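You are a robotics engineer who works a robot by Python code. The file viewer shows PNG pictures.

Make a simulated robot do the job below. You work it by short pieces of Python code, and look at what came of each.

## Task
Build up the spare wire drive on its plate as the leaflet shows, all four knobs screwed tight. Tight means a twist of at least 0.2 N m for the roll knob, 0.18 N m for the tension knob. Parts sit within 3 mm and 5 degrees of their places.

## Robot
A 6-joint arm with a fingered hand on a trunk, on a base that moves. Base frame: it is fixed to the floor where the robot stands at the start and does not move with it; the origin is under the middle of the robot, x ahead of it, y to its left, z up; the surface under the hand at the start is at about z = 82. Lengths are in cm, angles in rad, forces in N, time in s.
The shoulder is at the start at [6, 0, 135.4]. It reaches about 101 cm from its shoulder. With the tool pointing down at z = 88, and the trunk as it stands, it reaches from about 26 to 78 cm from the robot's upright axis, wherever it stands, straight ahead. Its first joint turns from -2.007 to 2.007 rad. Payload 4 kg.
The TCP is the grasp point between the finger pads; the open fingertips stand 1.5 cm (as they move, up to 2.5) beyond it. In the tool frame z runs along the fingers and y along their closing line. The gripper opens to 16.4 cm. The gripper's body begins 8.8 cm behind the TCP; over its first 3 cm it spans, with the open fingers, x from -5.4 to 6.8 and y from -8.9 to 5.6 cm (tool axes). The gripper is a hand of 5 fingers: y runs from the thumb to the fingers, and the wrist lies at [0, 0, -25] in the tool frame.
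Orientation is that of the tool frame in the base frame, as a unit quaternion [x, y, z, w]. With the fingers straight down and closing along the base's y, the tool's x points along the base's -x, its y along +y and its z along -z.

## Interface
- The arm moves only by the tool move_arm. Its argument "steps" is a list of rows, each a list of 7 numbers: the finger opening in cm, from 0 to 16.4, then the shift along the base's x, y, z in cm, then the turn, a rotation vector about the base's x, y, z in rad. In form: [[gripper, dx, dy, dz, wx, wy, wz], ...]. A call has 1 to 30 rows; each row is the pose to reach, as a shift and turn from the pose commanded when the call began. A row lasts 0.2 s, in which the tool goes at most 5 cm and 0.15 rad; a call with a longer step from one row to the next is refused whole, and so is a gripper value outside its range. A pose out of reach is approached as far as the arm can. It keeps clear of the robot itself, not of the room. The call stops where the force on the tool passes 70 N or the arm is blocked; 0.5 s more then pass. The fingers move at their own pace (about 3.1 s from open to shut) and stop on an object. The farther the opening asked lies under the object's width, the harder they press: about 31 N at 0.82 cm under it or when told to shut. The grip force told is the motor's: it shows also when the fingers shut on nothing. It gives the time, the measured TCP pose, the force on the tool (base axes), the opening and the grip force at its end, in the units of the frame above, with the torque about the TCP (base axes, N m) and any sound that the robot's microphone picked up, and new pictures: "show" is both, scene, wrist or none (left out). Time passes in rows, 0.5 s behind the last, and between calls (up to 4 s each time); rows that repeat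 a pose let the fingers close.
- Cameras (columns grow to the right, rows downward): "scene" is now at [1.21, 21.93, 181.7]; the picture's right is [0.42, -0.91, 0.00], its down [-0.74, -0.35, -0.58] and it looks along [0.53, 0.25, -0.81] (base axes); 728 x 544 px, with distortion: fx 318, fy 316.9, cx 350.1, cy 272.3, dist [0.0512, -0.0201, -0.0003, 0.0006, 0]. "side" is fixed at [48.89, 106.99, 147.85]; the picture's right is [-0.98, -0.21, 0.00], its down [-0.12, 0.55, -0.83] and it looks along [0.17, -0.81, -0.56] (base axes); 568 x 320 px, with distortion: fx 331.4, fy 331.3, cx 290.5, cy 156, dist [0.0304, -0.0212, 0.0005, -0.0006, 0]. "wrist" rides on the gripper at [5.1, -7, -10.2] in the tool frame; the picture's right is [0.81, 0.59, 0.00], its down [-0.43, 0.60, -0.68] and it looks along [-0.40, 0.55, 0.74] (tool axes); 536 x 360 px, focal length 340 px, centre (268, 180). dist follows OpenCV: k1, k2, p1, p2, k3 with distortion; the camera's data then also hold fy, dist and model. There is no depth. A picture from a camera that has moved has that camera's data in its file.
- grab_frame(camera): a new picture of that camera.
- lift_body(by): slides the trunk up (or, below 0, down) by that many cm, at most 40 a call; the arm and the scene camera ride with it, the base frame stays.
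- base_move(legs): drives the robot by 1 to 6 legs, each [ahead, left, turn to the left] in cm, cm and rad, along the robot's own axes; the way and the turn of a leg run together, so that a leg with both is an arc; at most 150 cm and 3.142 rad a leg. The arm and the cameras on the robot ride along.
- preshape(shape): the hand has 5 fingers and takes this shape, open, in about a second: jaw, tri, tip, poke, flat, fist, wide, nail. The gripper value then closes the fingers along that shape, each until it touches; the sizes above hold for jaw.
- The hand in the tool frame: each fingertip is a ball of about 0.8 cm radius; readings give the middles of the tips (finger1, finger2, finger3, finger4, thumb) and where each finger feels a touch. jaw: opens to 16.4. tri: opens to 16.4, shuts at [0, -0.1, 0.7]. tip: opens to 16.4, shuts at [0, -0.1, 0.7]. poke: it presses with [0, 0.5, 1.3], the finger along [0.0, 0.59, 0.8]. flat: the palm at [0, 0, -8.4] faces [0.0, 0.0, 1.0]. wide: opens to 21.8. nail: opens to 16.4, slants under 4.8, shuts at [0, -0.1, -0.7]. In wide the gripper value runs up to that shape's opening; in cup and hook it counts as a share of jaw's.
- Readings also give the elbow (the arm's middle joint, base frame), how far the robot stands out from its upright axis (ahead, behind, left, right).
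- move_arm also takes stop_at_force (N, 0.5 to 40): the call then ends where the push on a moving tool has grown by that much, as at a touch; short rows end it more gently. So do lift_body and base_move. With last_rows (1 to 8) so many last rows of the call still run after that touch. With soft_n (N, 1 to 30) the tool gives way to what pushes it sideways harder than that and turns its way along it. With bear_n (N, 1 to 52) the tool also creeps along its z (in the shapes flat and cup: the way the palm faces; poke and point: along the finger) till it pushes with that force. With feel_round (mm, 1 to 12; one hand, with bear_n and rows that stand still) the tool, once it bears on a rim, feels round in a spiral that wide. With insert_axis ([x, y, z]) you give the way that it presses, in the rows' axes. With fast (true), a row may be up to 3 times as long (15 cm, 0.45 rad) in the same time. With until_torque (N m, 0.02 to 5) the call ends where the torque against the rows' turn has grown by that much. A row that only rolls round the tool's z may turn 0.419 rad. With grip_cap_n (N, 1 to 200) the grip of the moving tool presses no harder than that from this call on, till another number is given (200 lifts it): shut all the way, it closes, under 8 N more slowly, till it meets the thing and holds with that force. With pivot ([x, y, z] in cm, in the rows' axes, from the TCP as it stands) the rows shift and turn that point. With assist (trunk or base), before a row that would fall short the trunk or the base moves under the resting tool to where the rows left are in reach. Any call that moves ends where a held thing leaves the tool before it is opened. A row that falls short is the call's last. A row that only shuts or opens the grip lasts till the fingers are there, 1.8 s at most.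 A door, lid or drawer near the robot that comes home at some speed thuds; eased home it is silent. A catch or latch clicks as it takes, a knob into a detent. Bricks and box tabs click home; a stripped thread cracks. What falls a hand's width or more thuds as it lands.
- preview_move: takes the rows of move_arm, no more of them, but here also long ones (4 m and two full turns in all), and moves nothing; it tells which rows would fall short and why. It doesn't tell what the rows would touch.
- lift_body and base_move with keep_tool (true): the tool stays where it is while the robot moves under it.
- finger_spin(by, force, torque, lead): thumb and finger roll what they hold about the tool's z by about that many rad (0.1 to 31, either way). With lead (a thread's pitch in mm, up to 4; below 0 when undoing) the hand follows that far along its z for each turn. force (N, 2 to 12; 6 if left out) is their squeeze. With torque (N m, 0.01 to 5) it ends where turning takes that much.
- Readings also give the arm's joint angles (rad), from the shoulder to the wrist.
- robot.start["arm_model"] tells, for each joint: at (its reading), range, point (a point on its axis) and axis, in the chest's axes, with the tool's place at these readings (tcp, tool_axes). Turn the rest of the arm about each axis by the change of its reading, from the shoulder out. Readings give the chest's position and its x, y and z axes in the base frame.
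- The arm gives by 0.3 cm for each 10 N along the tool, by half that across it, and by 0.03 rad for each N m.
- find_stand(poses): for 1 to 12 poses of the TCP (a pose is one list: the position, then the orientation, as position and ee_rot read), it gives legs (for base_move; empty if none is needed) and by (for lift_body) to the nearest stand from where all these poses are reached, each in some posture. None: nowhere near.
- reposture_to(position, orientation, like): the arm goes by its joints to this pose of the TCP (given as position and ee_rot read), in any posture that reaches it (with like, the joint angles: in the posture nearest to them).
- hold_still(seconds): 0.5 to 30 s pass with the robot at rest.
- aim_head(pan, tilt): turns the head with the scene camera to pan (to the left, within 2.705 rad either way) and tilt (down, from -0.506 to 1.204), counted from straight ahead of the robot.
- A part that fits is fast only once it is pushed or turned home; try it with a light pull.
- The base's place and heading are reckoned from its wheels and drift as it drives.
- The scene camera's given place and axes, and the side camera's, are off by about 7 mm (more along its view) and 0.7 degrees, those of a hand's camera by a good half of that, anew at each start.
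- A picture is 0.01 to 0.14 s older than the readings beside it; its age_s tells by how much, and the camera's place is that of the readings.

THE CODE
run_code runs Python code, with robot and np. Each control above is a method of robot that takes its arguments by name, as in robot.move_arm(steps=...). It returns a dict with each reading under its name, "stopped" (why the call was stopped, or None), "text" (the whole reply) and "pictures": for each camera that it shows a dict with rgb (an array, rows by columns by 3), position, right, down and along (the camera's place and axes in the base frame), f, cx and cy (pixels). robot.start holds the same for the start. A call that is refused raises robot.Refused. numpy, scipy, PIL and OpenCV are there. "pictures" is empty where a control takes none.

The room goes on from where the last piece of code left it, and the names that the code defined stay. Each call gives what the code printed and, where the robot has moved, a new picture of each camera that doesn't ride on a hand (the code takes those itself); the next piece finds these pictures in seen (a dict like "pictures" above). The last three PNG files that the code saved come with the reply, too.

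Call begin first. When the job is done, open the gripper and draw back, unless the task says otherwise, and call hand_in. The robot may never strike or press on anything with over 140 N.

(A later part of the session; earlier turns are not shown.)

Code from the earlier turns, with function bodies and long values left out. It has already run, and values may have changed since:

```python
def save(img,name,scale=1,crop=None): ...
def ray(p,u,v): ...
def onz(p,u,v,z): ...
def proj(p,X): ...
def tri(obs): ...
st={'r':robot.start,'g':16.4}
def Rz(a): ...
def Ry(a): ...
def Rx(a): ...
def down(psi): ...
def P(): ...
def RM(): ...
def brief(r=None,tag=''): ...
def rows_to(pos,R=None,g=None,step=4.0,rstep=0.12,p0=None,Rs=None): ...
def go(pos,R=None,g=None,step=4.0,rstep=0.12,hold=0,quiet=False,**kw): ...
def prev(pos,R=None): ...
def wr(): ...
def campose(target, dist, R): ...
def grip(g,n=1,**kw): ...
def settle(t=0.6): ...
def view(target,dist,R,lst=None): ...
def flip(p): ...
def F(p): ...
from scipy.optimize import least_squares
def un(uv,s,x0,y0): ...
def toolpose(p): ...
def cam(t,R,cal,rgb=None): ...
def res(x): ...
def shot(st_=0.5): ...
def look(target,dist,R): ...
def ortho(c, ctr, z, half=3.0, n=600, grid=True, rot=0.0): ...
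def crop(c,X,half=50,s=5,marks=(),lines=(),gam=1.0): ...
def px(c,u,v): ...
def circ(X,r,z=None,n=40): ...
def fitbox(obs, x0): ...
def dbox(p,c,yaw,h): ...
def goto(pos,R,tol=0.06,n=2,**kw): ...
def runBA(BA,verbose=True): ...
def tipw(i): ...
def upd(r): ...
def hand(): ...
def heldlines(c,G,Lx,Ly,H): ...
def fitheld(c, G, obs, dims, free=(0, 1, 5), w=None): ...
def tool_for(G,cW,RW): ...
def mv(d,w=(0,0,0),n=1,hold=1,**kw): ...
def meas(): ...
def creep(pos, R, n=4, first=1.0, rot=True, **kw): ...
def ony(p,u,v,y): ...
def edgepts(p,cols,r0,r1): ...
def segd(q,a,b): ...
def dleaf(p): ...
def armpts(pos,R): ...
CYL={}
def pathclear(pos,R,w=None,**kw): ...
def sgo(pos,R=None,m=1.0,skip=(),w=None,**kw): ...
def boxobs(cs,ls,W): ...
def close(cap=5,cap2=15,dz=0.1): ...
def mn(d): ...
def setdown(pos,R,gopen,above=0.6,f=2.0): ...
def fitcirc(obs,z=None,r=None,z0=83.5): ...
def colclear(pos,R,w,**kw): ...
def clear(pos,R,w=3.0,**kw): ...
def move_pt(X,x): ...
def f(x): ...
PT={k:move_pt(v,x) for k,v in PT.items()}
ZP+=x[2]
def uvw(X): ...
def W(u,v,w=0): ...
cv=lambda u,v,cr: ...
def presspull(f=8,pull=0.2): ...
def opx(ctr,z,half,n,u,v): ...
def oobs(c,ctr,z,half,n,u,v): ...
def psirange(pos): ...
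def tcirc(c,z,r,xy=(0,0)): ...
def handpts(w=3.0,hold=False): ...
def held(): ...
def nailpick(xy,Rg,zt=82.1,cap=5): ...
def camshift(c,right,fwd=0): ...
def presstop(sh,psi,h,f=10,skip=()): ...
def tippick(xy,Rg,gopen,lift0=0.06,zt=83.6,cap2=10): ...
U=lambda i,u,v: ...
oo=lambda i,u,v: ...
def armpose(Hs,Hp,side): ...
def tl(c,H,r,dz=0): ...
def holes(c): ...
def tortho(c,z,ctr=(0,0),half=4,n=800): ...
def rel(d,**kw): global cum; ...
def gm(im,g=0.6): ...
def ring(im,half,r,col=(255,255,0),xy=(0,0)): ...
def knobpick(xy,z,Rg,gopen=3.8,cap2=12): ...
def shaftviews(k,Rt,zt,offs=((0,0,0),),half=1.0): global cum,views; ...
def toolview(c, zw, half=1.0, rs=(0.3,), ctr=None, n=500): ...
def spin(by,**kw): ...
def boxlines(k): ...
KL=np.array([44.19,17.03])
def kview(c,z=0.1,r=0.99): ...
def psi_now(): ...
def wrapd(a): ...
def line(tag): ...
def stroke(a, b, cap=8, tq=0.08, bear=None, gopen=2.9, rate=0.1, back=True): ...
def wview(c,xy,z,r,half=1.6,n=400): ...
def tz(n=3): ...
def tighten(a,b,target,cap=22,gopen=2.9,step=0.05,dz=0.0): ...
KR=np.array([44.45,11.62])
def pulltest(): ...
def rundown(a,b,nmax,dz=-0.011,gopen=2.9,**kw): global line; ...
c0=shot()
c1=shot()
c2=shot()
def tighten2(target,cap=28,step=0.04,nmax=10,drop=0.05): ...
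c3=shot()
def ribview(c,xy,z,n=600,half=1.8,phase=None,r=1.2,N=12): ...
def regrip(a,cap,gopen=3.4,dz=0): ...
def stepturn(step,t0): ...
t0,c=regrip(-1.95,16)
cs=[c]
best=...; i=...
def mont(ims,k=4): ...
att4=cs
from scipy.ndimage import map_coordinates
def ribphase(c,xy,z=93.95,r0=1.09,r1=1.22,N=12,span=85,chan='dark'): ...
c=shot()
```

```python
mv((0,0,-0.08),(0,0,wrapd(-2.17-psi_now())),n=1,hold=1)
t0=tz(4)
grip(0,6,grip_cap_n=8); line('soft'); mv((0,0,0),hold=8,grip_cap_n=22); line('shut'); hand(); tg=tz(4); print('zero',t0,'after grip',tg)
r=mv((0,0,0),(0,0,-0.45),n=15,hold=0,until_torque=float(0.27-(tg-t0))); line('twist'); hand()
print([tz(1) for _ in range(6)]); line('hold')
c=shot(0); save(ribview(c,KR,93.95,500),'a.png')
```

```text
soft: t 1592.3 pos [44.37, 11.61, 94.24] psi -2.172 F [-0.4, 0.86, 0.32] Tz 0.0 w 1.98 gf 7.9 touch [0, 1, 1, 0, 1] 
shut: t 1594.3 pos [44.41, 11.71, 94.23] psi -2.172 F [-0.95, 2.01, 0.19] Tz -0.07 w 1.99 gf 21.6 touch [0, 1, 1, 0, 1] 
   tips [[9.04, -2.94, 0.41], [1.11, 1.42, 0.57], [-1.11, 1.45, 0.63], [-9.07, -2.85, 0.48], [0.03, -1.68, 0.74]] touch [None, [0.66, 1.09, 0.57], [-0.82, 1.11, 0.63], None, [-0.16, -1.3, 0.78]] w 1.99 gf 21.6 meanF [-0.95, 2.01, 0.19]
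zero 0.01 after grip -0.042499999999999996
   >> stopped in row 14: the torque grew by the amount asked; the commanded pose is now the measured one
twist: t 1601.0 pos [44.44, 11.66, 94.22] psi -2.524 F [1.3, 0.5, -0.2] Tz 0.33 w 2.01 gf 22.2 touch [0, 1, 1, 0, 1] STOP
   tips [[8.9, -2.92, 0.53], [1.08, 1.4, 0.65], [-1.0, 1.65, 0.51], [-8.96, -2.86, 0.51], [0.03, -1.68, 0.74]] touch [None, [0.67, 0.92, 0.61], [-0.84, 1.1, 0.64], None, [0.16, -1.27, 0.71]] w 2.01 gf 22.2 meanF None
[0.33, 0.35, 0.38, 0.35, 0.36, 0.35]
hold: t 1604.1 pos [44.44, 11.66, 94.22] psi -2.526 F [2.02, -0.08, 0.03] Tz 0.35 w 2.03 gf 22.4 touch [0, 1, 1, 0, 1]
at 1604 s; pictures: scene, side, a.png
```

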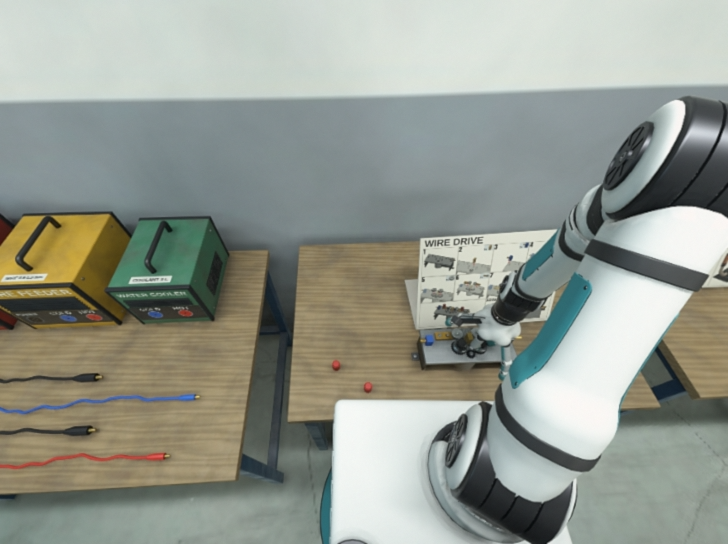

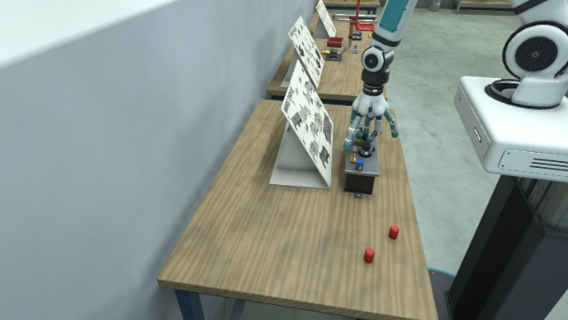

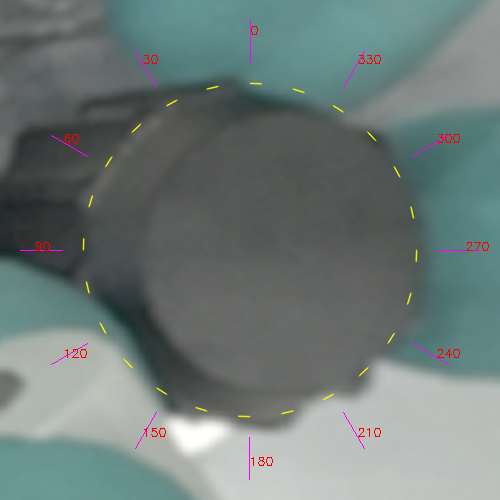

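```python
grip(3.5,4); line('open')
c1=shot(); 
r=mv((0,0,2.7),n=6,hold=0,stop_at_force=5); line('up')
CYL['kR']=(np.r_[KR,ZP+3.7],1.25)
save(np.hstack([ribview(k,KR,93.95,500) for k in (c,c1)]),'a.png')
for k in ('stL','stR'):
    print(k,uvw(PT[k]))
    for psi in np.arange(-4.8,1.01,0.2):
        pos=np.r_[PT[k][:2],ZP+3.75]
        print(f'  {psi:.1f}',clear(pos,down(psi),2.0,hold=True,lim=1.0,skip=(k,)),clear(pos,down(psi),3.2,hold=True,lim=1.0,skip=(k,)))
```

```text
open: t 1605.8 pos [44.39, 11.65, 94.24] psi -2.536 F [0.58, 0.04, 0.06] Tz -0.01 w 3.6 gf 0.0 touch [0, 0, 0, 0, 0] 
up: t 1608.0 pos [44.39, 11.76, 96.92] psi -2.534 F [0.6, 0.0, -0.6] Tz -0.02 w 3.6 gf 0.1 touch [0, 0, 0, 0, 0] 
stL [1.559 7.448 1.774]
  -4.8 {'prR': 0.5, 'blue': 0.5, 'hexR': 1.0} {'blue': 0.2, 'prR': 0.5, 'hexR': 1.0}
  -4.6 {'blue': 0.8} {'blue': 0.5, 'kL': 0.9}
  -4.4 {} {'kL': 0.7, 'blue': 0.9}
  -4.2 {} {'kL': 0.8, 'prL': 1.0}
  -4.0 {} {'prL': 0.8}
  -3.8 {} {'prL': 0.7}
  -3.6 {'leaf': 0.9, 'blue': 1.0} {'prL': 0.7, 'leaf': 0.9}
  -3.4 {'blue': 0.6, 'leaf': 0.7} {'blue': 0.6, 'leaf': 0.7, 'prL': 0.8, 'kL': 1.0}
  -3.2 {'blue': 0.3, 'leaf': 0.8} {'blue': 0.2, 'kL': 0.8, 'leaf': 0.8}
  -3.0 {'blue': 0.1} {'blue': -0.2, 'kL': 0.8}
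  -2.8 {'blue': 0.1} {'blue': -0.3, 'prL': 0.8}
  -2.6 {'blue': 0.2} {'blue': -0.2, 'prL': 0.7}
  -2.4 {'blue': 0.4} {'blue': 0.0, 'prL': 0.7}
  -2.2 {'blue': 0.6} {'blue': 0.3, 'prL': 0.8}
  -2.0 {'blue': 0.9} {'blue': 0.7, 'prL': 1.0}
  -1.8 {'rollR': 0.8, 'kR': 0.9} {'rollR': 0.8, 'kR': 0.9}
  -1.6 {'kR': -0.4, 'guide': 0.2, 'rollR': 0.4, 'shR': 0.4} {'kR': -0.4, 'guide': 0.2, 'rollR': 0.4, 'shR': 0.4}
  -1.4 {'kR': -0.0, 'guide': 0.1, 'rollR': 0.4, 'prR': 0.5, 'shR': 0.9, 'hexR': 0.9} {'kR': -0.0, 'guide': 0.1, 'rollR': 0.4, 'prR': 0.5, 'shR': 0.9, 'hexR': 0.9}
  -1.2 {'hexR': 0.1, 'prR': 0.4, 'guide': 0.5} {'hexR': 0.1, 'prR': 0.4, 'guide': 0.5}
  -1.0 {'prR': 0.6, 'blue': 0.8} {'prR': 0.6, 'blue': 0.8}
  -0.8 {'blue': 0.5} {'blue': 0.4, 'kL': 0.9}
  -0.6 {'blue': 0.2} {'blue': -0.0, 'kL': 0.7}
  -0.4 {'blue': 0.1} {'blue': -0.3, 'kL': 0.8, 'prL': 0.9}
  -0.2 {'blue': 0.1} {'blue': -0.2, 'prL': 0.7}
  0.0 {'blue': 0.3} {'blue': -0.1, 'prL': 0.7}
  0.2 {'blue': 0.5, 'leaf': 0.8} {'blue': 0.1, 'prL': 0.7, 'leaf': 0.8}
  0.4 {'blue': 0.6, 'leaf': 0.7} {'blue': 0.4, 'leaf': 0.7, 'prL': 0.9}
  0.6 {'blue': 0.3, 'leaf': 0.9} {'blue': 0.1, 'leaf': 0.9}
  0.8 {'blue': 0.1, 'kR': 0.2, 'rollR': 0.4} {'blue': -0.2, 'kR': 0.2, 'rollR': 0.4}
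  1.0 {'kR': -0.5, 'guide': -0.1, 'blue': 0.1, 'shR': 0.3, 'rollR': 0.4} {'kR': -0.5, 'blue': -0.3, 'guide': -0.1, 'shR': 0.3, 'rollR': 0.4}
stR [ 1.564 -7.393  1.719]
  -4.8 {'tubeR': 0.7, 'outlet': 0.9} {'outlet': 0.6, 'tubeR': 0.7, 'kR': 0.8}
  -4.6 {'outlet': 0.6, 'tubeR': 0.6, 'prL': 0.8} {'outlet': 0.3, 'tubeR': 0.6, 'prL': 0.8}
  -4.4 {'hexL': 0.2, 'outlet': 0.4, 'prL': 0.4, 'tubeR': 0.7, 'guide': 0.7} {'outlet': 0.0, 'hexL': 0.2, 'prL': 0.4, 'tubeR': 0.6, 'guide': 0.7}
  -4.2 {'outlet': 0.2, 'guide': 0.2, 'kL': 0.2, 'prL': 0.4, 'rollL': 0.5, 'hexL': 0.7, 'tubeR': 0.7} {'outlet': -0.1, 'guide': 0.2, 'kL': 0.2, 'prL': 0.4, 'rollL': 0.5, 'tubeR': 0.7, 'hexL': 0.7}
  -4.0 {'kL': -0.5, 'guide': 0.1, 'outlet': 0.1, 'shL': 0.3, 'rollL': 0.4, 'tubeR': 0.8} {'kL': -0.5, 'outlet': -0.2, 'guide': 0.1, 'shL': 0.3, 'rollL': 0.4, 'tubeR': 0.8}
  -3.8 {'outlet': 0.1, 'kL': 0.6, 'rollL': 0.6, 'tubeR': 0.7} {'outlet': -0.2, 'kL': 0.6, 'rollL': 0.6, 'tubeR': 0.7}
  -3.6 {'outlet': 0.3, 'tubeR': 0.7} {'outlet': 0.1, 'tubeR': 0.7}
  -3.4 {'outlet': 0.6, 'tubeR': 0.6, 'leaf': 0.8} {'outlet': 0.3, 'tubeR': 0.7, 'prR': 0.8, 'leaf': 0.8}
  -3.2 {'outlet': 0.4, 'tubeR': 0.7} {'outlet': 0.1, 'tubeR': 0.6, 'prR': 0.7}
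  -3.0 {'outlet': 0.2, 'tubeR': 0.7} {'outlet': -0.1, 'prR': 0.6, 'tubeR': 0.6}
  -2.8 {'outlet': 0.1, 'tubeR': 0.8} {'outlet': -0.2, 'tubeR': 0.7, 'prR': 0.7}
  -2.6 {'outlet': 0.1, 'tubeR': 0.9} {'outlet': -0.2, 'kR': 0.8, 'tubeR': 0.9, 'prR': 1.0}
  -2.4 {'outlet': 0.2} {'outlet': 0.0, 'kR': 0.7}
  -2.2 {'outlet': 0.5} {'outlet': 0.4, 'kR': 0.9}
  -2.0 {'prL': 0.4, 'hexL': 0.8, 'outlet': 0.8} {'prL': 0.4, 'hexL': 0.8, 'outlet': 0.8}
  -1.8 {'hexL': 0.1, 'guide': 0.3, 'prL': 0.4} {'hexL': 0.1, 'guide': 0.3, 'prL': 0.4}
  -1.6 {'kL': -0.3, 'guide': 0.1, 'rollL': 0.4, 'shL': 0.5, 'prL': 0.7, 'tubeR': 1.0} {'kL': -0.3, 'guide': 0.1, 'rollL': 0.4, 'shL': 0.5, 'prL': 0.7}
  -1.4 {'kL': -0.2, 'rollL': 0.4, 'guide': 0.6, 'shL': 0.6, 'tubeR': 0.8} {'kL': -0.2, 'rollL': 0.4, 'guide': 0.6, 'shL': 0.6, 'tubeR': 0.8}
  -1.2 {'tubeR': 0.7} {'tubeR': 0.7, 'outlet': 0.9}
  -1.0 {'tubeR': 0.7, 'outlet': 0.8} {'outlet': 0.5, 'tubeR': 0.7, 'prR': 0.9}
  -0.8 {'outlet': 0.6, 'tubeR': 0.6} {'outlet': 0.2, 'tubeR': 0.6, 'prR': 0.7}
  -0.6 {'outlet': 0.3, 'tubeR': 0.7} {'outlet': -0.0, 'prR': 0.6, 'tubeR': 0.6}
  -0.4 {'outlet': 0.2, 'tubeR': 0.7} {'outlet': -0.2, 'tubeR': 0.7, 'prR': 0.7}
  -0.2 {'outlet': 0.1, 'tubeR': 0.8} {'outlet': -0.2, 'tubeR': 0.8, 'prR': 0.8, 'kR': 0.9}
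  0.0 {'outlet': 0.1} {'outlet': -0.1, 'kR': 0.7}
  0.2 {'outlet': 0.3} {'outlet': 0.2, 'kR': 0.8, 'prR': 1.0}
  0.4 {'outlet': 0.6, 'leaf': 0.9} {'outlet': 0.6, 'prR': 0.8, 'leaf': 0.9}
  0.6 {'outlet': 0.9} {'prR': 0.6}
  0.8 {} {'prR': 0.7}
  1.0 {'tubeR': 0.9} {'prR': 0.8, 'tubeR': 1.0, 'kR': 1.0}
at 1608 s; pictures: scene, side, a.png
```

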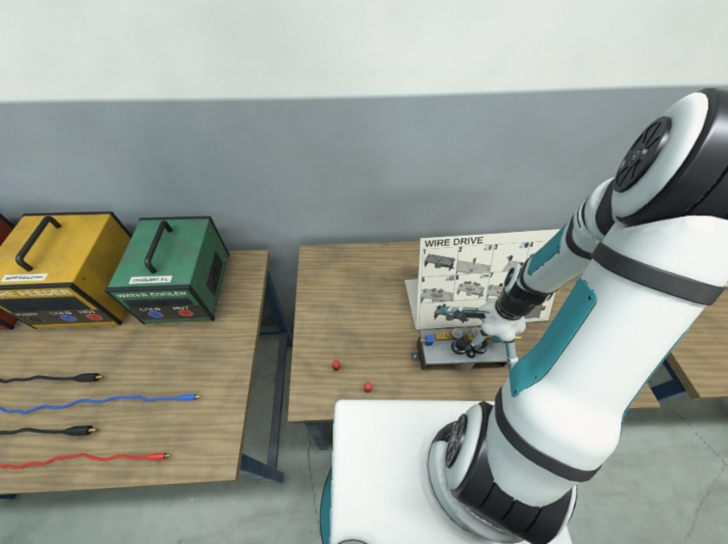

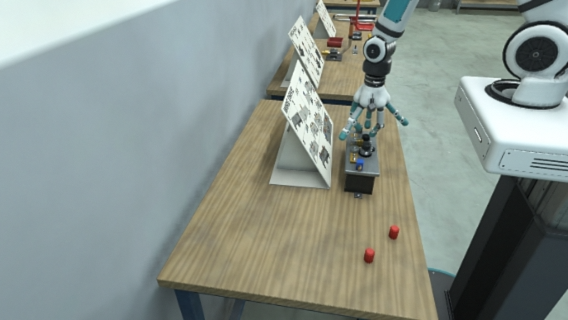

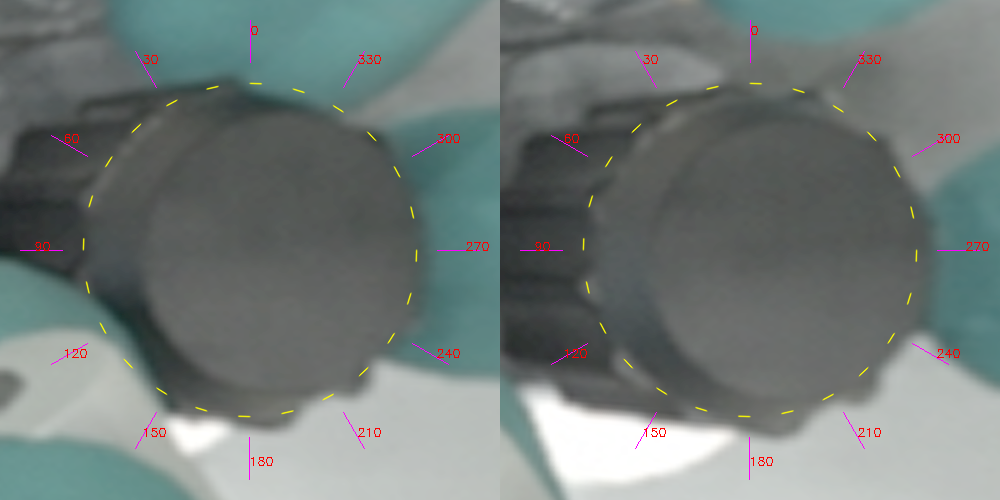

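```python
sgo(np.r_[KR,97.8],down(-1.8),step=1,m=0.5)
sgo(np.r_[KL,97.8],down(-0.5),step=1.2,m=0.5)
creep(np.r_[KL+[-0.03,0.04],94.25],down(-0.5),n=5,stop_at_force=3); hand()
c=shot(); print(c['tcp'])
save(np.hstack([kview(c,c['tcp'][2]-94.19),ribview(c,KL,93.95,500)]),'a.png')
```

```text
creep end err [-0.009 -0.123 -0.006] rot mrad [-2.87   2.706  1.483] F [-0.3, -0.1, 0.1]
   tips [[11.15, -3.7, -1.09], [1.46, 2.12, 0.72], [-1.46, 2.12, 0.67], [-11.32, -3.77, -1.17], [0.01, -2.62, 0.64]] touch None w 3.6 gf 0.0 meanF None
[44.151 16.908 94.239]
at 1618 s; pictures: scene, side, a.png
```

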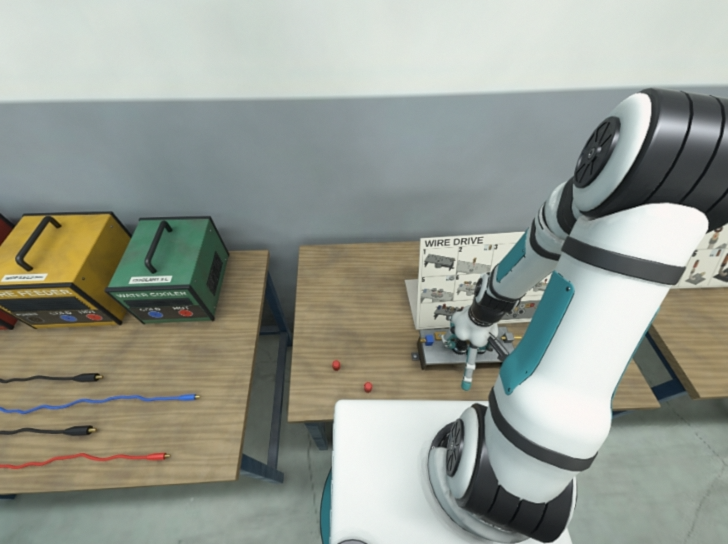

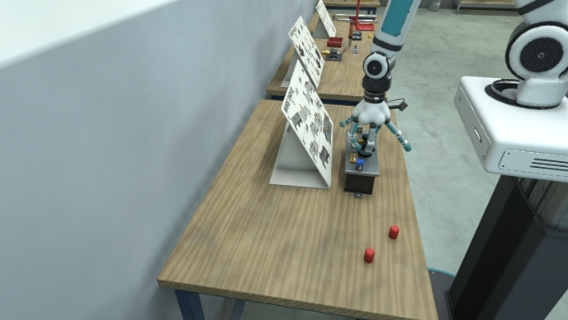

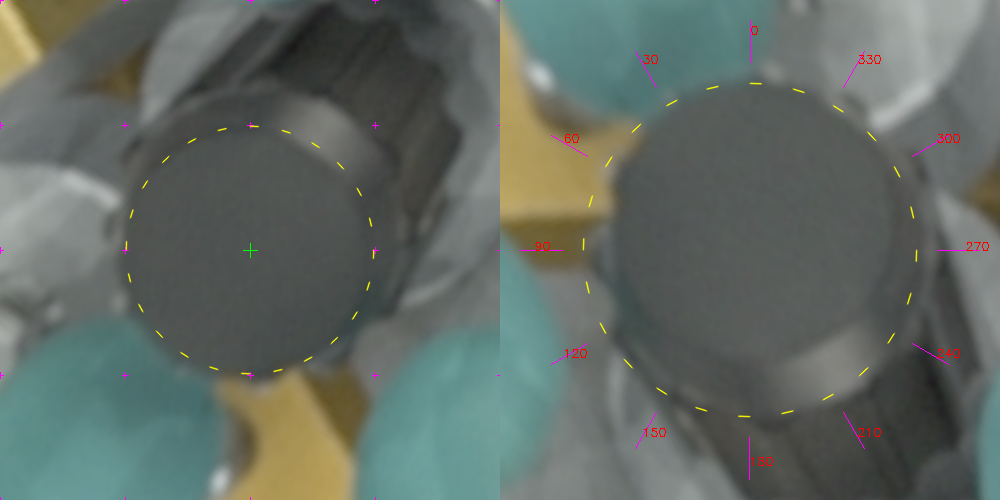

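```python
def twist(a,xy,zr,target=0.25,cap=22,span=0.45,gopen=3.5,r=1.2):
    mv((0,0,0),(0,0,wrapd(a-psi_now())),n=2,hold=1)
    t0=tz(4); c0=shot(0)
    grip(0,6,grip_cap_n=8); line('soft'); mv((0,0,0),hold=8,grip_cap_n=cap); line('shut'); tg=tz(4); print('zero',t0,'after grip',tg)
    r_=mv((0,0,0),(0,0,-span),n=int(round(span/0.03)),hold=0,until_torque=float(target-(tg-t0))); line('twist'); hand()
    v=[tz(1) for _ in range(6)]; print(v,'mean',np.mean(v)-t0); line('hold')
    c1=shot(0)
    grip(gopen,4); line('open')
    mv((0,0,0),(0,0,wrapd(a-psi_now())),n=3,hold=1); line('back'); c2=shot()
    save(np.hstack([ribview(k,xy,zr,520,r=r) for k in (c0,c1,c2)]),'a.png')
    return np.mean(v)-t0,(c0,c1,c2)
T,cs=twist(-0.25,KL,93.95,0.26)
```

```text
soft: t 1622.8 pos [44.12, 16.95, 94.18] psi -0.253 F [0.49, 0.51, 0.35] Tz 0.0 w 2.14 gf 7.2 touch [0, 1, 1, 0, 1] 
shut: t 1625.2 pos [44.08, 17.07, 94.18] psi -0.255 F [-0.73, 0.05, 0.04] Tz -0.02 w 2.14 gf 22.1 touch [0, 1, 1, 0, 1] 
zero -0.0025 after grip -0.027500000000000004
   >> stopped in row 13: the torque grew by the amount asked; the commanded pose is now the measured one
twist: t 1631.3 pos [44.19, 17.21, 94.23] psi -0.578 F [-0.3, -0.6, 0.6] Tz 0.3 w 2.13 gf 21.7 touch [0, 1, 1, 0, 1] STOP
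   tips [[8.86, -2.9, 0.52], [1.06, 1.3, 0.62], [-0.84, 1.47, 0.67], [-8.9, -2.89, 0.53], [-0.01, -1.77, 0.59]] touch [None, [0.76, 0.92, 0.6], [-0.72, 0.97, 0.71], None, [0.18, -1.47, 0.62]] w 2.13 gf 21.7 meanF None
[0.31, 0.33, 0.34, 0.39, 0.36, 0.42] mean 0.36083333333333334
hold: t 1634.3 pos [44.19, 17.24, 94.24] psi -0.576 F [0.14, 0.23, -0.05] Tz 0.42 w 2.11 gf 22.3 touch [0, 1, 1, 0, 1] 
open: t 1637.2 pos [44.2, 17.23, 94.18] psi -0.587 F [0.03, -0.05, 0.06] Tz 0.01 w 3.6 gf 0.1 touch [0, 0, 0, 0, 0] 
back: t 1638.1 pos [44.08, 17.18, 94.15] psi -0.251 F [0.0, 0.2, -0.6] Tz -0.01 w 3.6 gf 0.0 touch [0, 0, 0, 0, 0]
at 1639 s; pictures: scene, side, a.png
```

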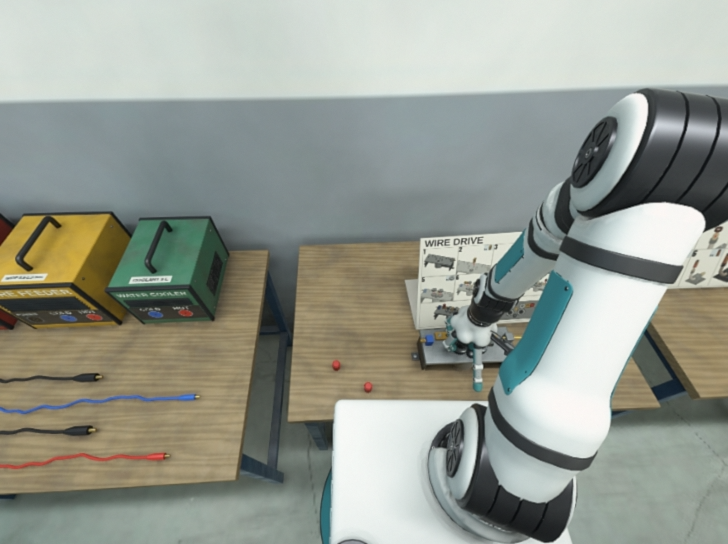

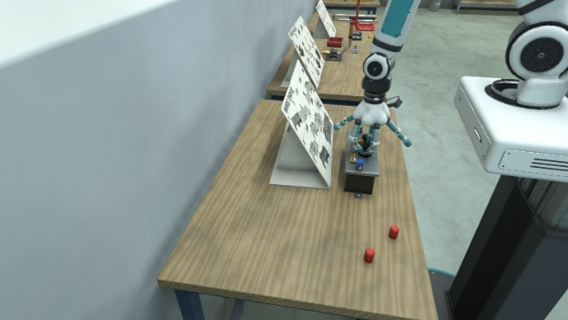

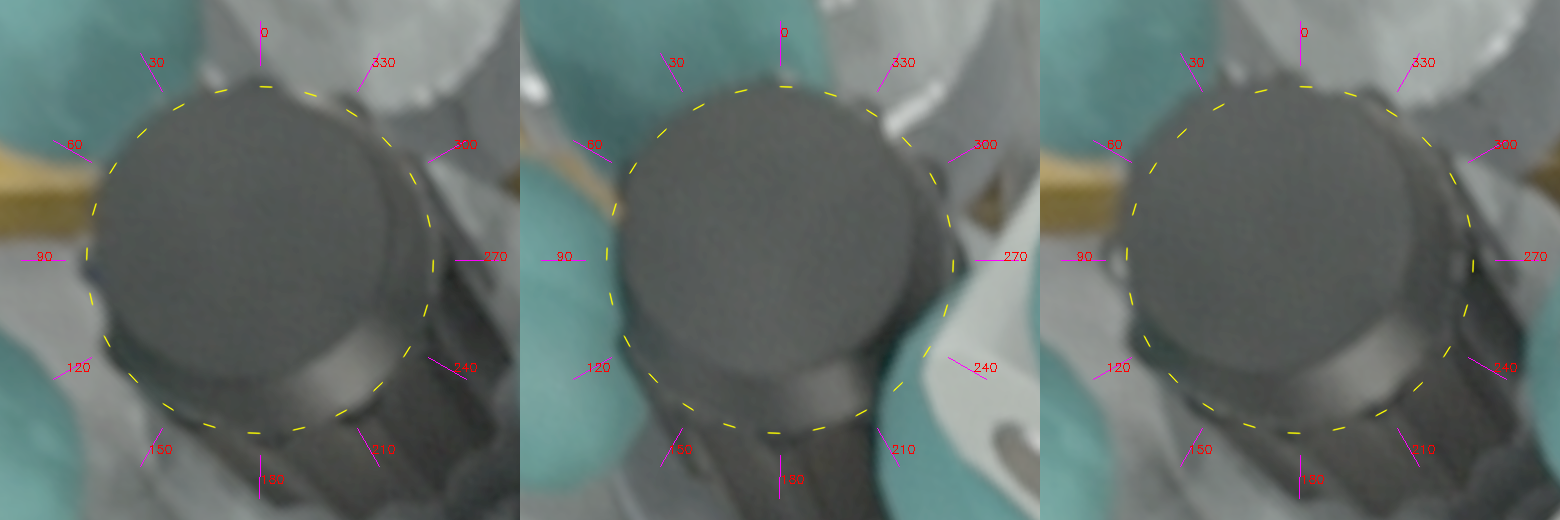

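```python
r=mv((0,0,2.7),n=6,hold=0,stop_at_force=5); line('up')
grip(4.0,1)
sgo(np.array([45,20,100.5]),down(-0.8),m=0.5)
sgo(np.array([46,40,100.5]),down(-1.6))
sgo(np.array([44,50,95.]),down(-2.4))
print(psirange(np.array([41.4,51,0])), clear(np.array([41.4,51,85.3]),down(-2.4),4.0,skip=('red1',)))
sgo(np.array([41.2,51.2,88.7]),down(-2.4))
c=shot(); save(c['rgb'],'a.png',2); save(wview(c,(41.4,51),85.27,0.86,2,800),'b.png')
```

```text
up: t 1640.2 pos [44.16, 17.12, 97.03] psi -0.257 F [0.0, -0.6, -0.9] Tz -0.03 w 3.6 gf 0.0 touch [0, 0, 0, 0, 0] 
(np.float64(-3.840642595620463), np.float64(2.0593574043795373)) {}
at 1648 s; pictures: scene, side, a.png, b.png
```

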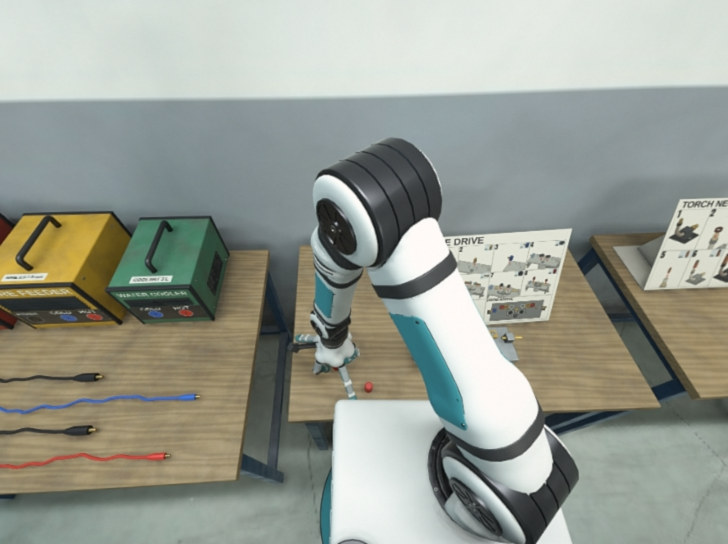

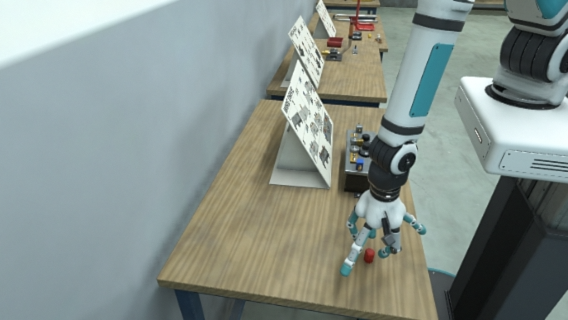

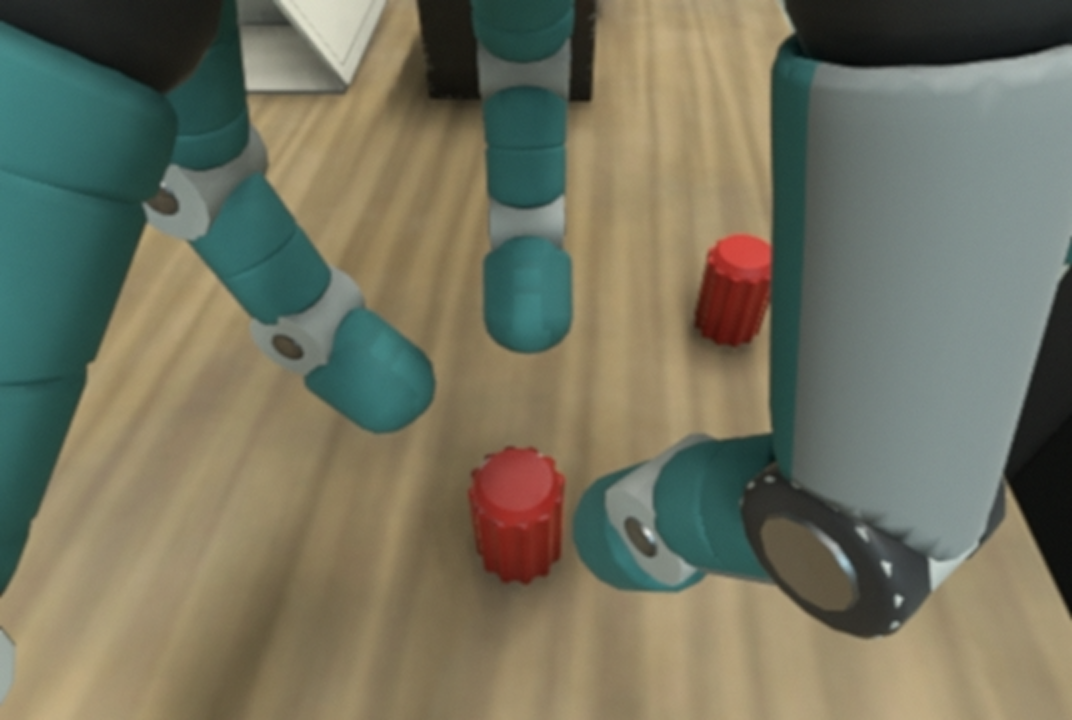

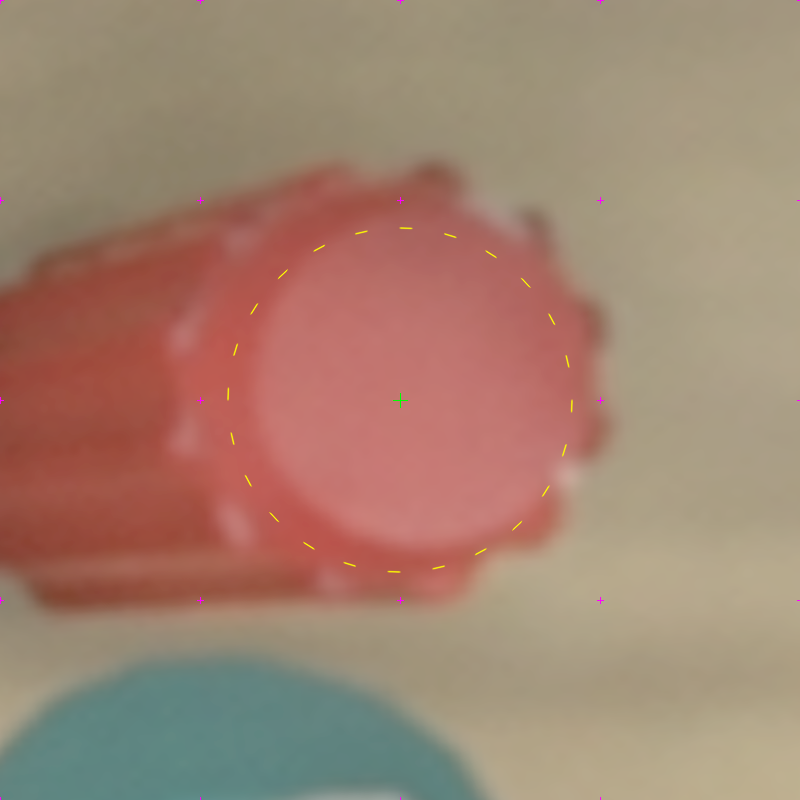

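```python
cs=knobpick((41.51,50.89),85.2,down(-2.4),gopen=3.6)
zk=cs[1]['tcp'][2]-85.27; print(zk)
CYL.pop('red1')
Rt=down(-3.7)
sgo(np.array([44,50,93.]),down(-2.4),step=2); held()
sgo(np.array([46,42,101.]),down(-2.8),step=2); held()
sgo(np.array([46,30,101.5]),down(-3.4),step=2); held()
sgo(np.r_[PT['stL'][:2],101.],Rt,step=2); held()
creep(np.r_[PT['stL'][:2],98.3],Rt,n=3)
c=shot(); cs.append(c)
save(np.hstack([kview(k,-0.07,0.86) for k in cs[1:]]),'a.png')
def toolview(c,zw,half=1.0,rs=(0.3,),ctr=None,n=500,zt=3.13):
    X=c['tcp']+c['R'][:,2]*zt
    im=gm(ortho(c,X if ctr is None else ctr,zw,half,n),0.8)
    for r in rs: im=ring(im,half,r)
    return im
save(np.hstack([toolview(c,92.25),toolview(c,91.19,1,(0.43,)),toolview(c,91.19,2.5,(1.1,))]),'b.png'); print(c['tcp']); save(c['rgb'],'c.png',2)
```

```text
creep end err [-0.01   0.042 -0.068] rot mrad [ 4.658 -4.737 -3.052] F [-0.5, -0.3, 0.3]
   tips [[11.2, -3.63, -0.98], [1.46, 2.07, 0.67], [-1.5, 2.09, 0.73], [-11.09, -3.61, -0.86], [0.08, -2.65, 0.72]] touch None w 3.44 gf 0.0 meanF None
 t 1656.6 pos [41.44, 50.9, 85.13] ypr [-2.403  0.007 -0.002] F [0.0, -0.9, -0.2] T [0.02, 0.02, -0.02] w 1.8 gf 5.3 stop None
   tips [[10.04, -3.23, -0.14], [0.98, 1.36, 0.71], [-0.98, 1.34, 0.71], [-9.55, -3.11, 0.17], [-0.01, -1.71, 0.7]] touch [None, [0.68, 0.91, 0.7], [-0.68, 0.92, 0.69], None, [0.14, -1.12, 0.71]] w 1.8 gf 5.3 meanF [-0.05, 0.07, 0.2]
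 t 1657.7 pos [41.44, 50.9, 85.13] ypr [-2.403  0.007 -0.002] F [-1.3, 0.0, -0.6] T [0.0, 0.02, -0.01] w 1.8 gf 12.0 stop None
   tips [[8.9, -2.91, 0.55], [0.96, 1.42, 0.55], [-0.96, 1.34, 0.71], [-8.96, -2.92, 0.49], [0.02, -1.77, 0.68]] touch [None, [0.72, 0.91, 0.62], [-0.74, 0.84, 0.74], None, [-0.09, -1.07, 0.6]] w 1.8 gf 12.0 meanF [0.06, 0.01, -0.07]
 t 1659.7 pos [41.68, 50.78, 86.84] ypr [-2.403  0.007 -0.002] F [0.0, 0.8, -0.3] T [0.03, -0.02, -0.01] w 1.8 gf 12.1 stop None
   tips [[8.9, -2.91, 0.55], [0.96, 1.42, 0.55], [-0.96, 1.34, 0.71], [-8.96, -2.92, 0.49], [0.02, -1.77, 0.68]] touch [None, [0.7, 0.83, 0.53], [-0.76, 0.87, 0.64], None, [-0.04, -1.08, 0.61]] w 1.8 gf 12.1 meanF [-0.08, 0.02, -0.56]
-0.13742477182917412
creep end err [0.014 0.036 0.146] rot mrad [-1.135 -2.742 -1.329] F [0.5, -0.4, -0.3]
[47.444 21.971 98.465]
at 1670 s; pictures: scene, side, a.png, b.png, c.png
```

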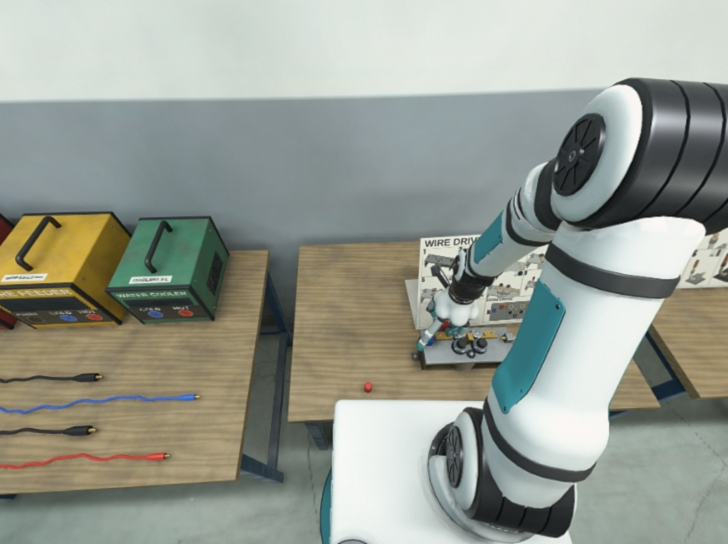

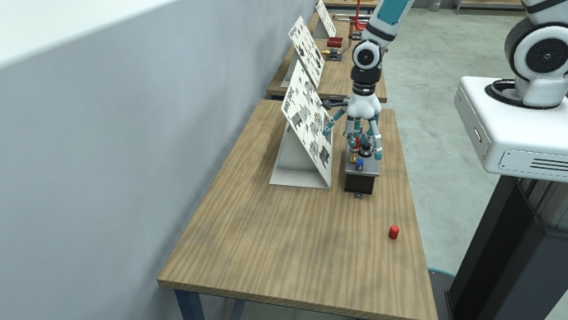

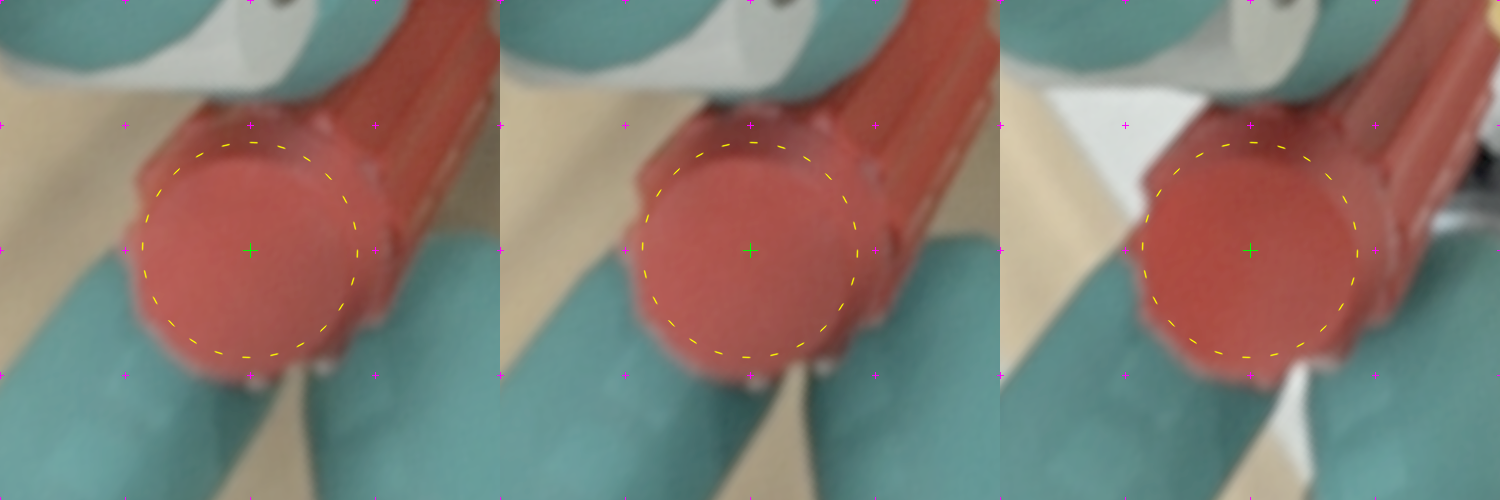

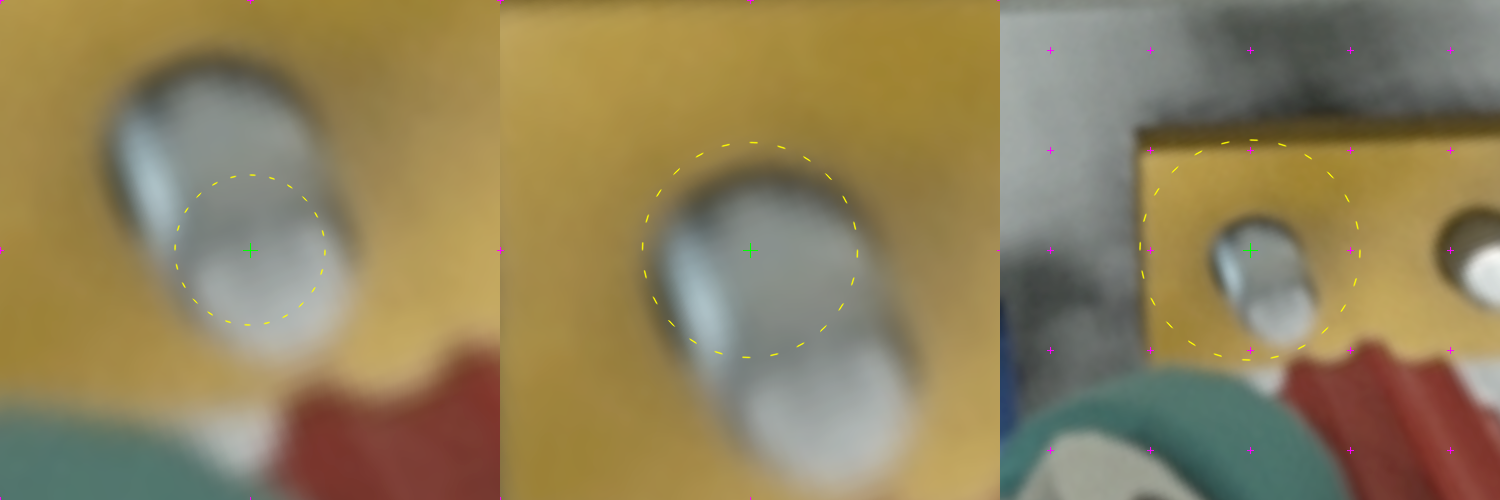

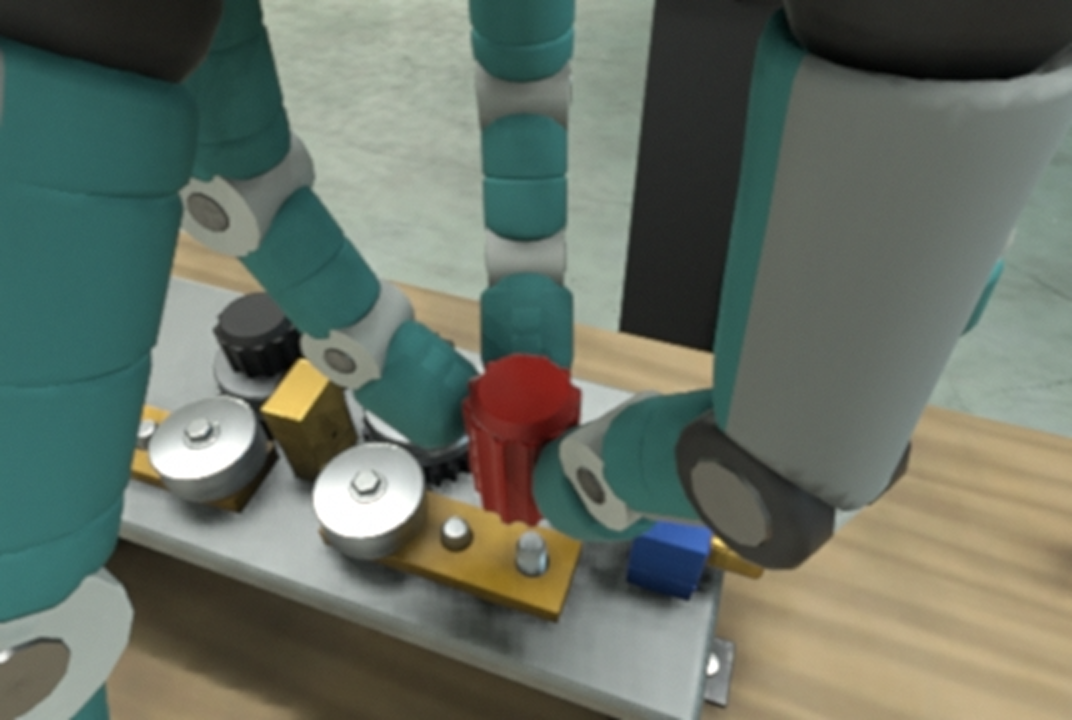

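```python
rel((-0.06,-0.02,0))
rel((0,0,-2.5),stop_at_force=3); print(P())
r=mv((0,0,-1.5),n=18,hold=0,stop_at_force=2.5); line('touch'); print(P()[2]-3.07-91.19)
c=shot()
save(np.hstack([toolview(c,91.19,2.5,(1.1,)),kview(c,-0.07,0.86)]),'a.png'); save(c['rgb'],'c.png',2)
```

```text
[47.5  21.92 95.76]
   >> stopped in row 8: the force on the tool changed by as much as was asked; the commanded pose now lies on the row's line, as far along as the tool got
touch: t 1673.5 pos [47.45, 21.93, 95.4] psi 2.582 F [0.2, -0.1, 0.9] Tz -0.01 w 1.71 gf 11.8 touch [0, 1, 1, 0, 1] STOP
1.1400000000000148
at 1674 s; pictures: scene, side, a.png, c.png
```

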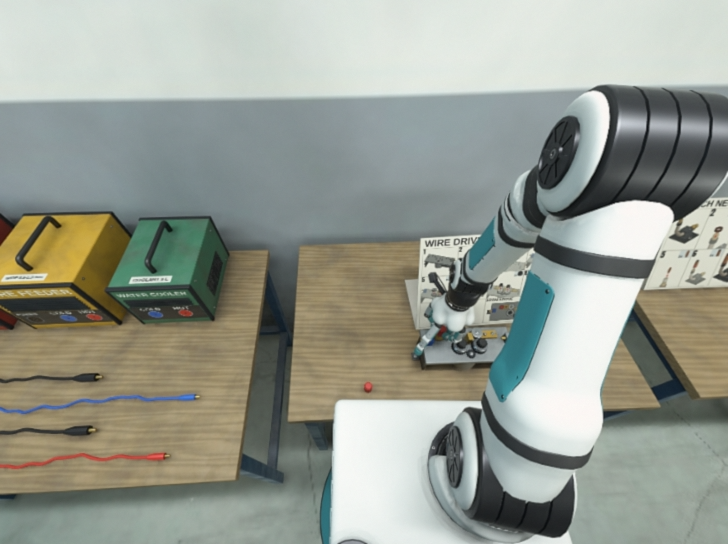

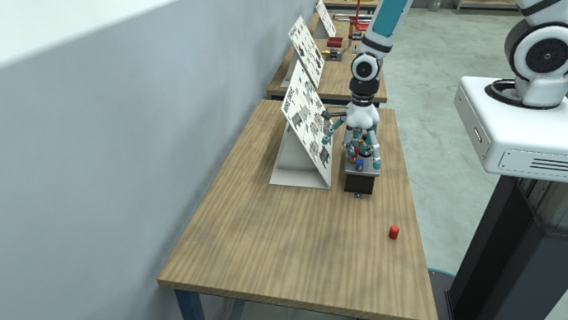

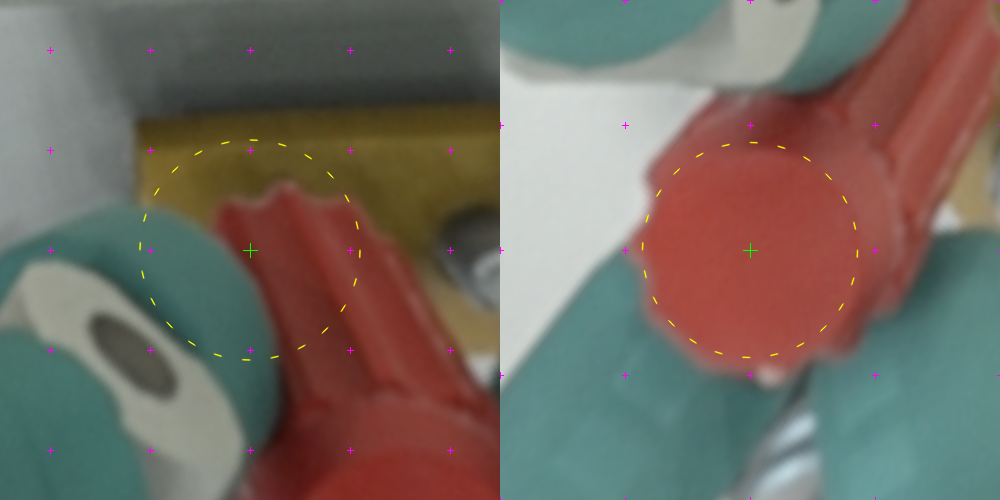

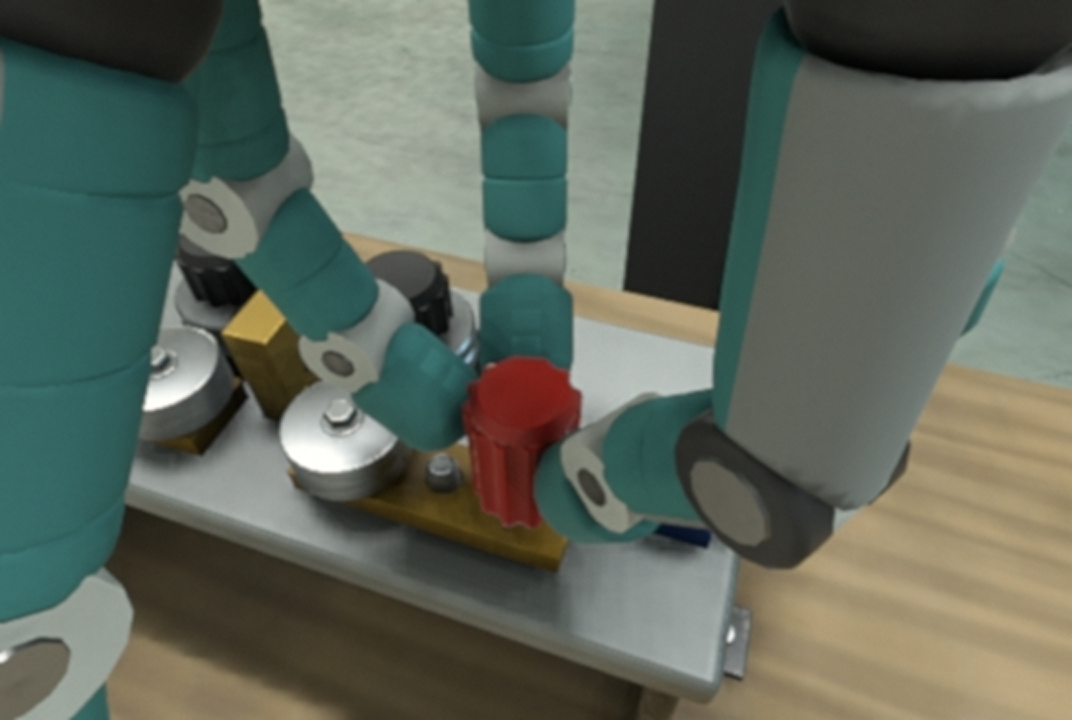

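```python
mv((0,0,0.2),hold=1); mv((-0.07,0.05,0),hold=1)
c0=shot()
r=mv((0,0,-1.1),n=14,hold=0,stop_at_force=2.5); line('touch'); print(P()[2]-3.07-91.19)
c=shot()
save(np.hstack([toolview(c0,91.19,2.5,(1.1,)),toolview(c,91.19,2.5,(1.1,)),kview(c,-0.07,0.86)]),'a.png')
```

```text
>> stopped in row 5: the force on the tool changed by as much as was asked; the commanded pose now lies on the row's line, as far along as the tool got
touch: t 1677.2 pos [47.38, 21.99, 95.24] psi 2.582 F [0.0, 0.0, 0.7] Tz -0.01 w 1.85 gf 12.3 touch [0, 1, 1, 0, 1] STOP
0.980000000000004
at 1678 s; pictures: scene, side, a.png
```

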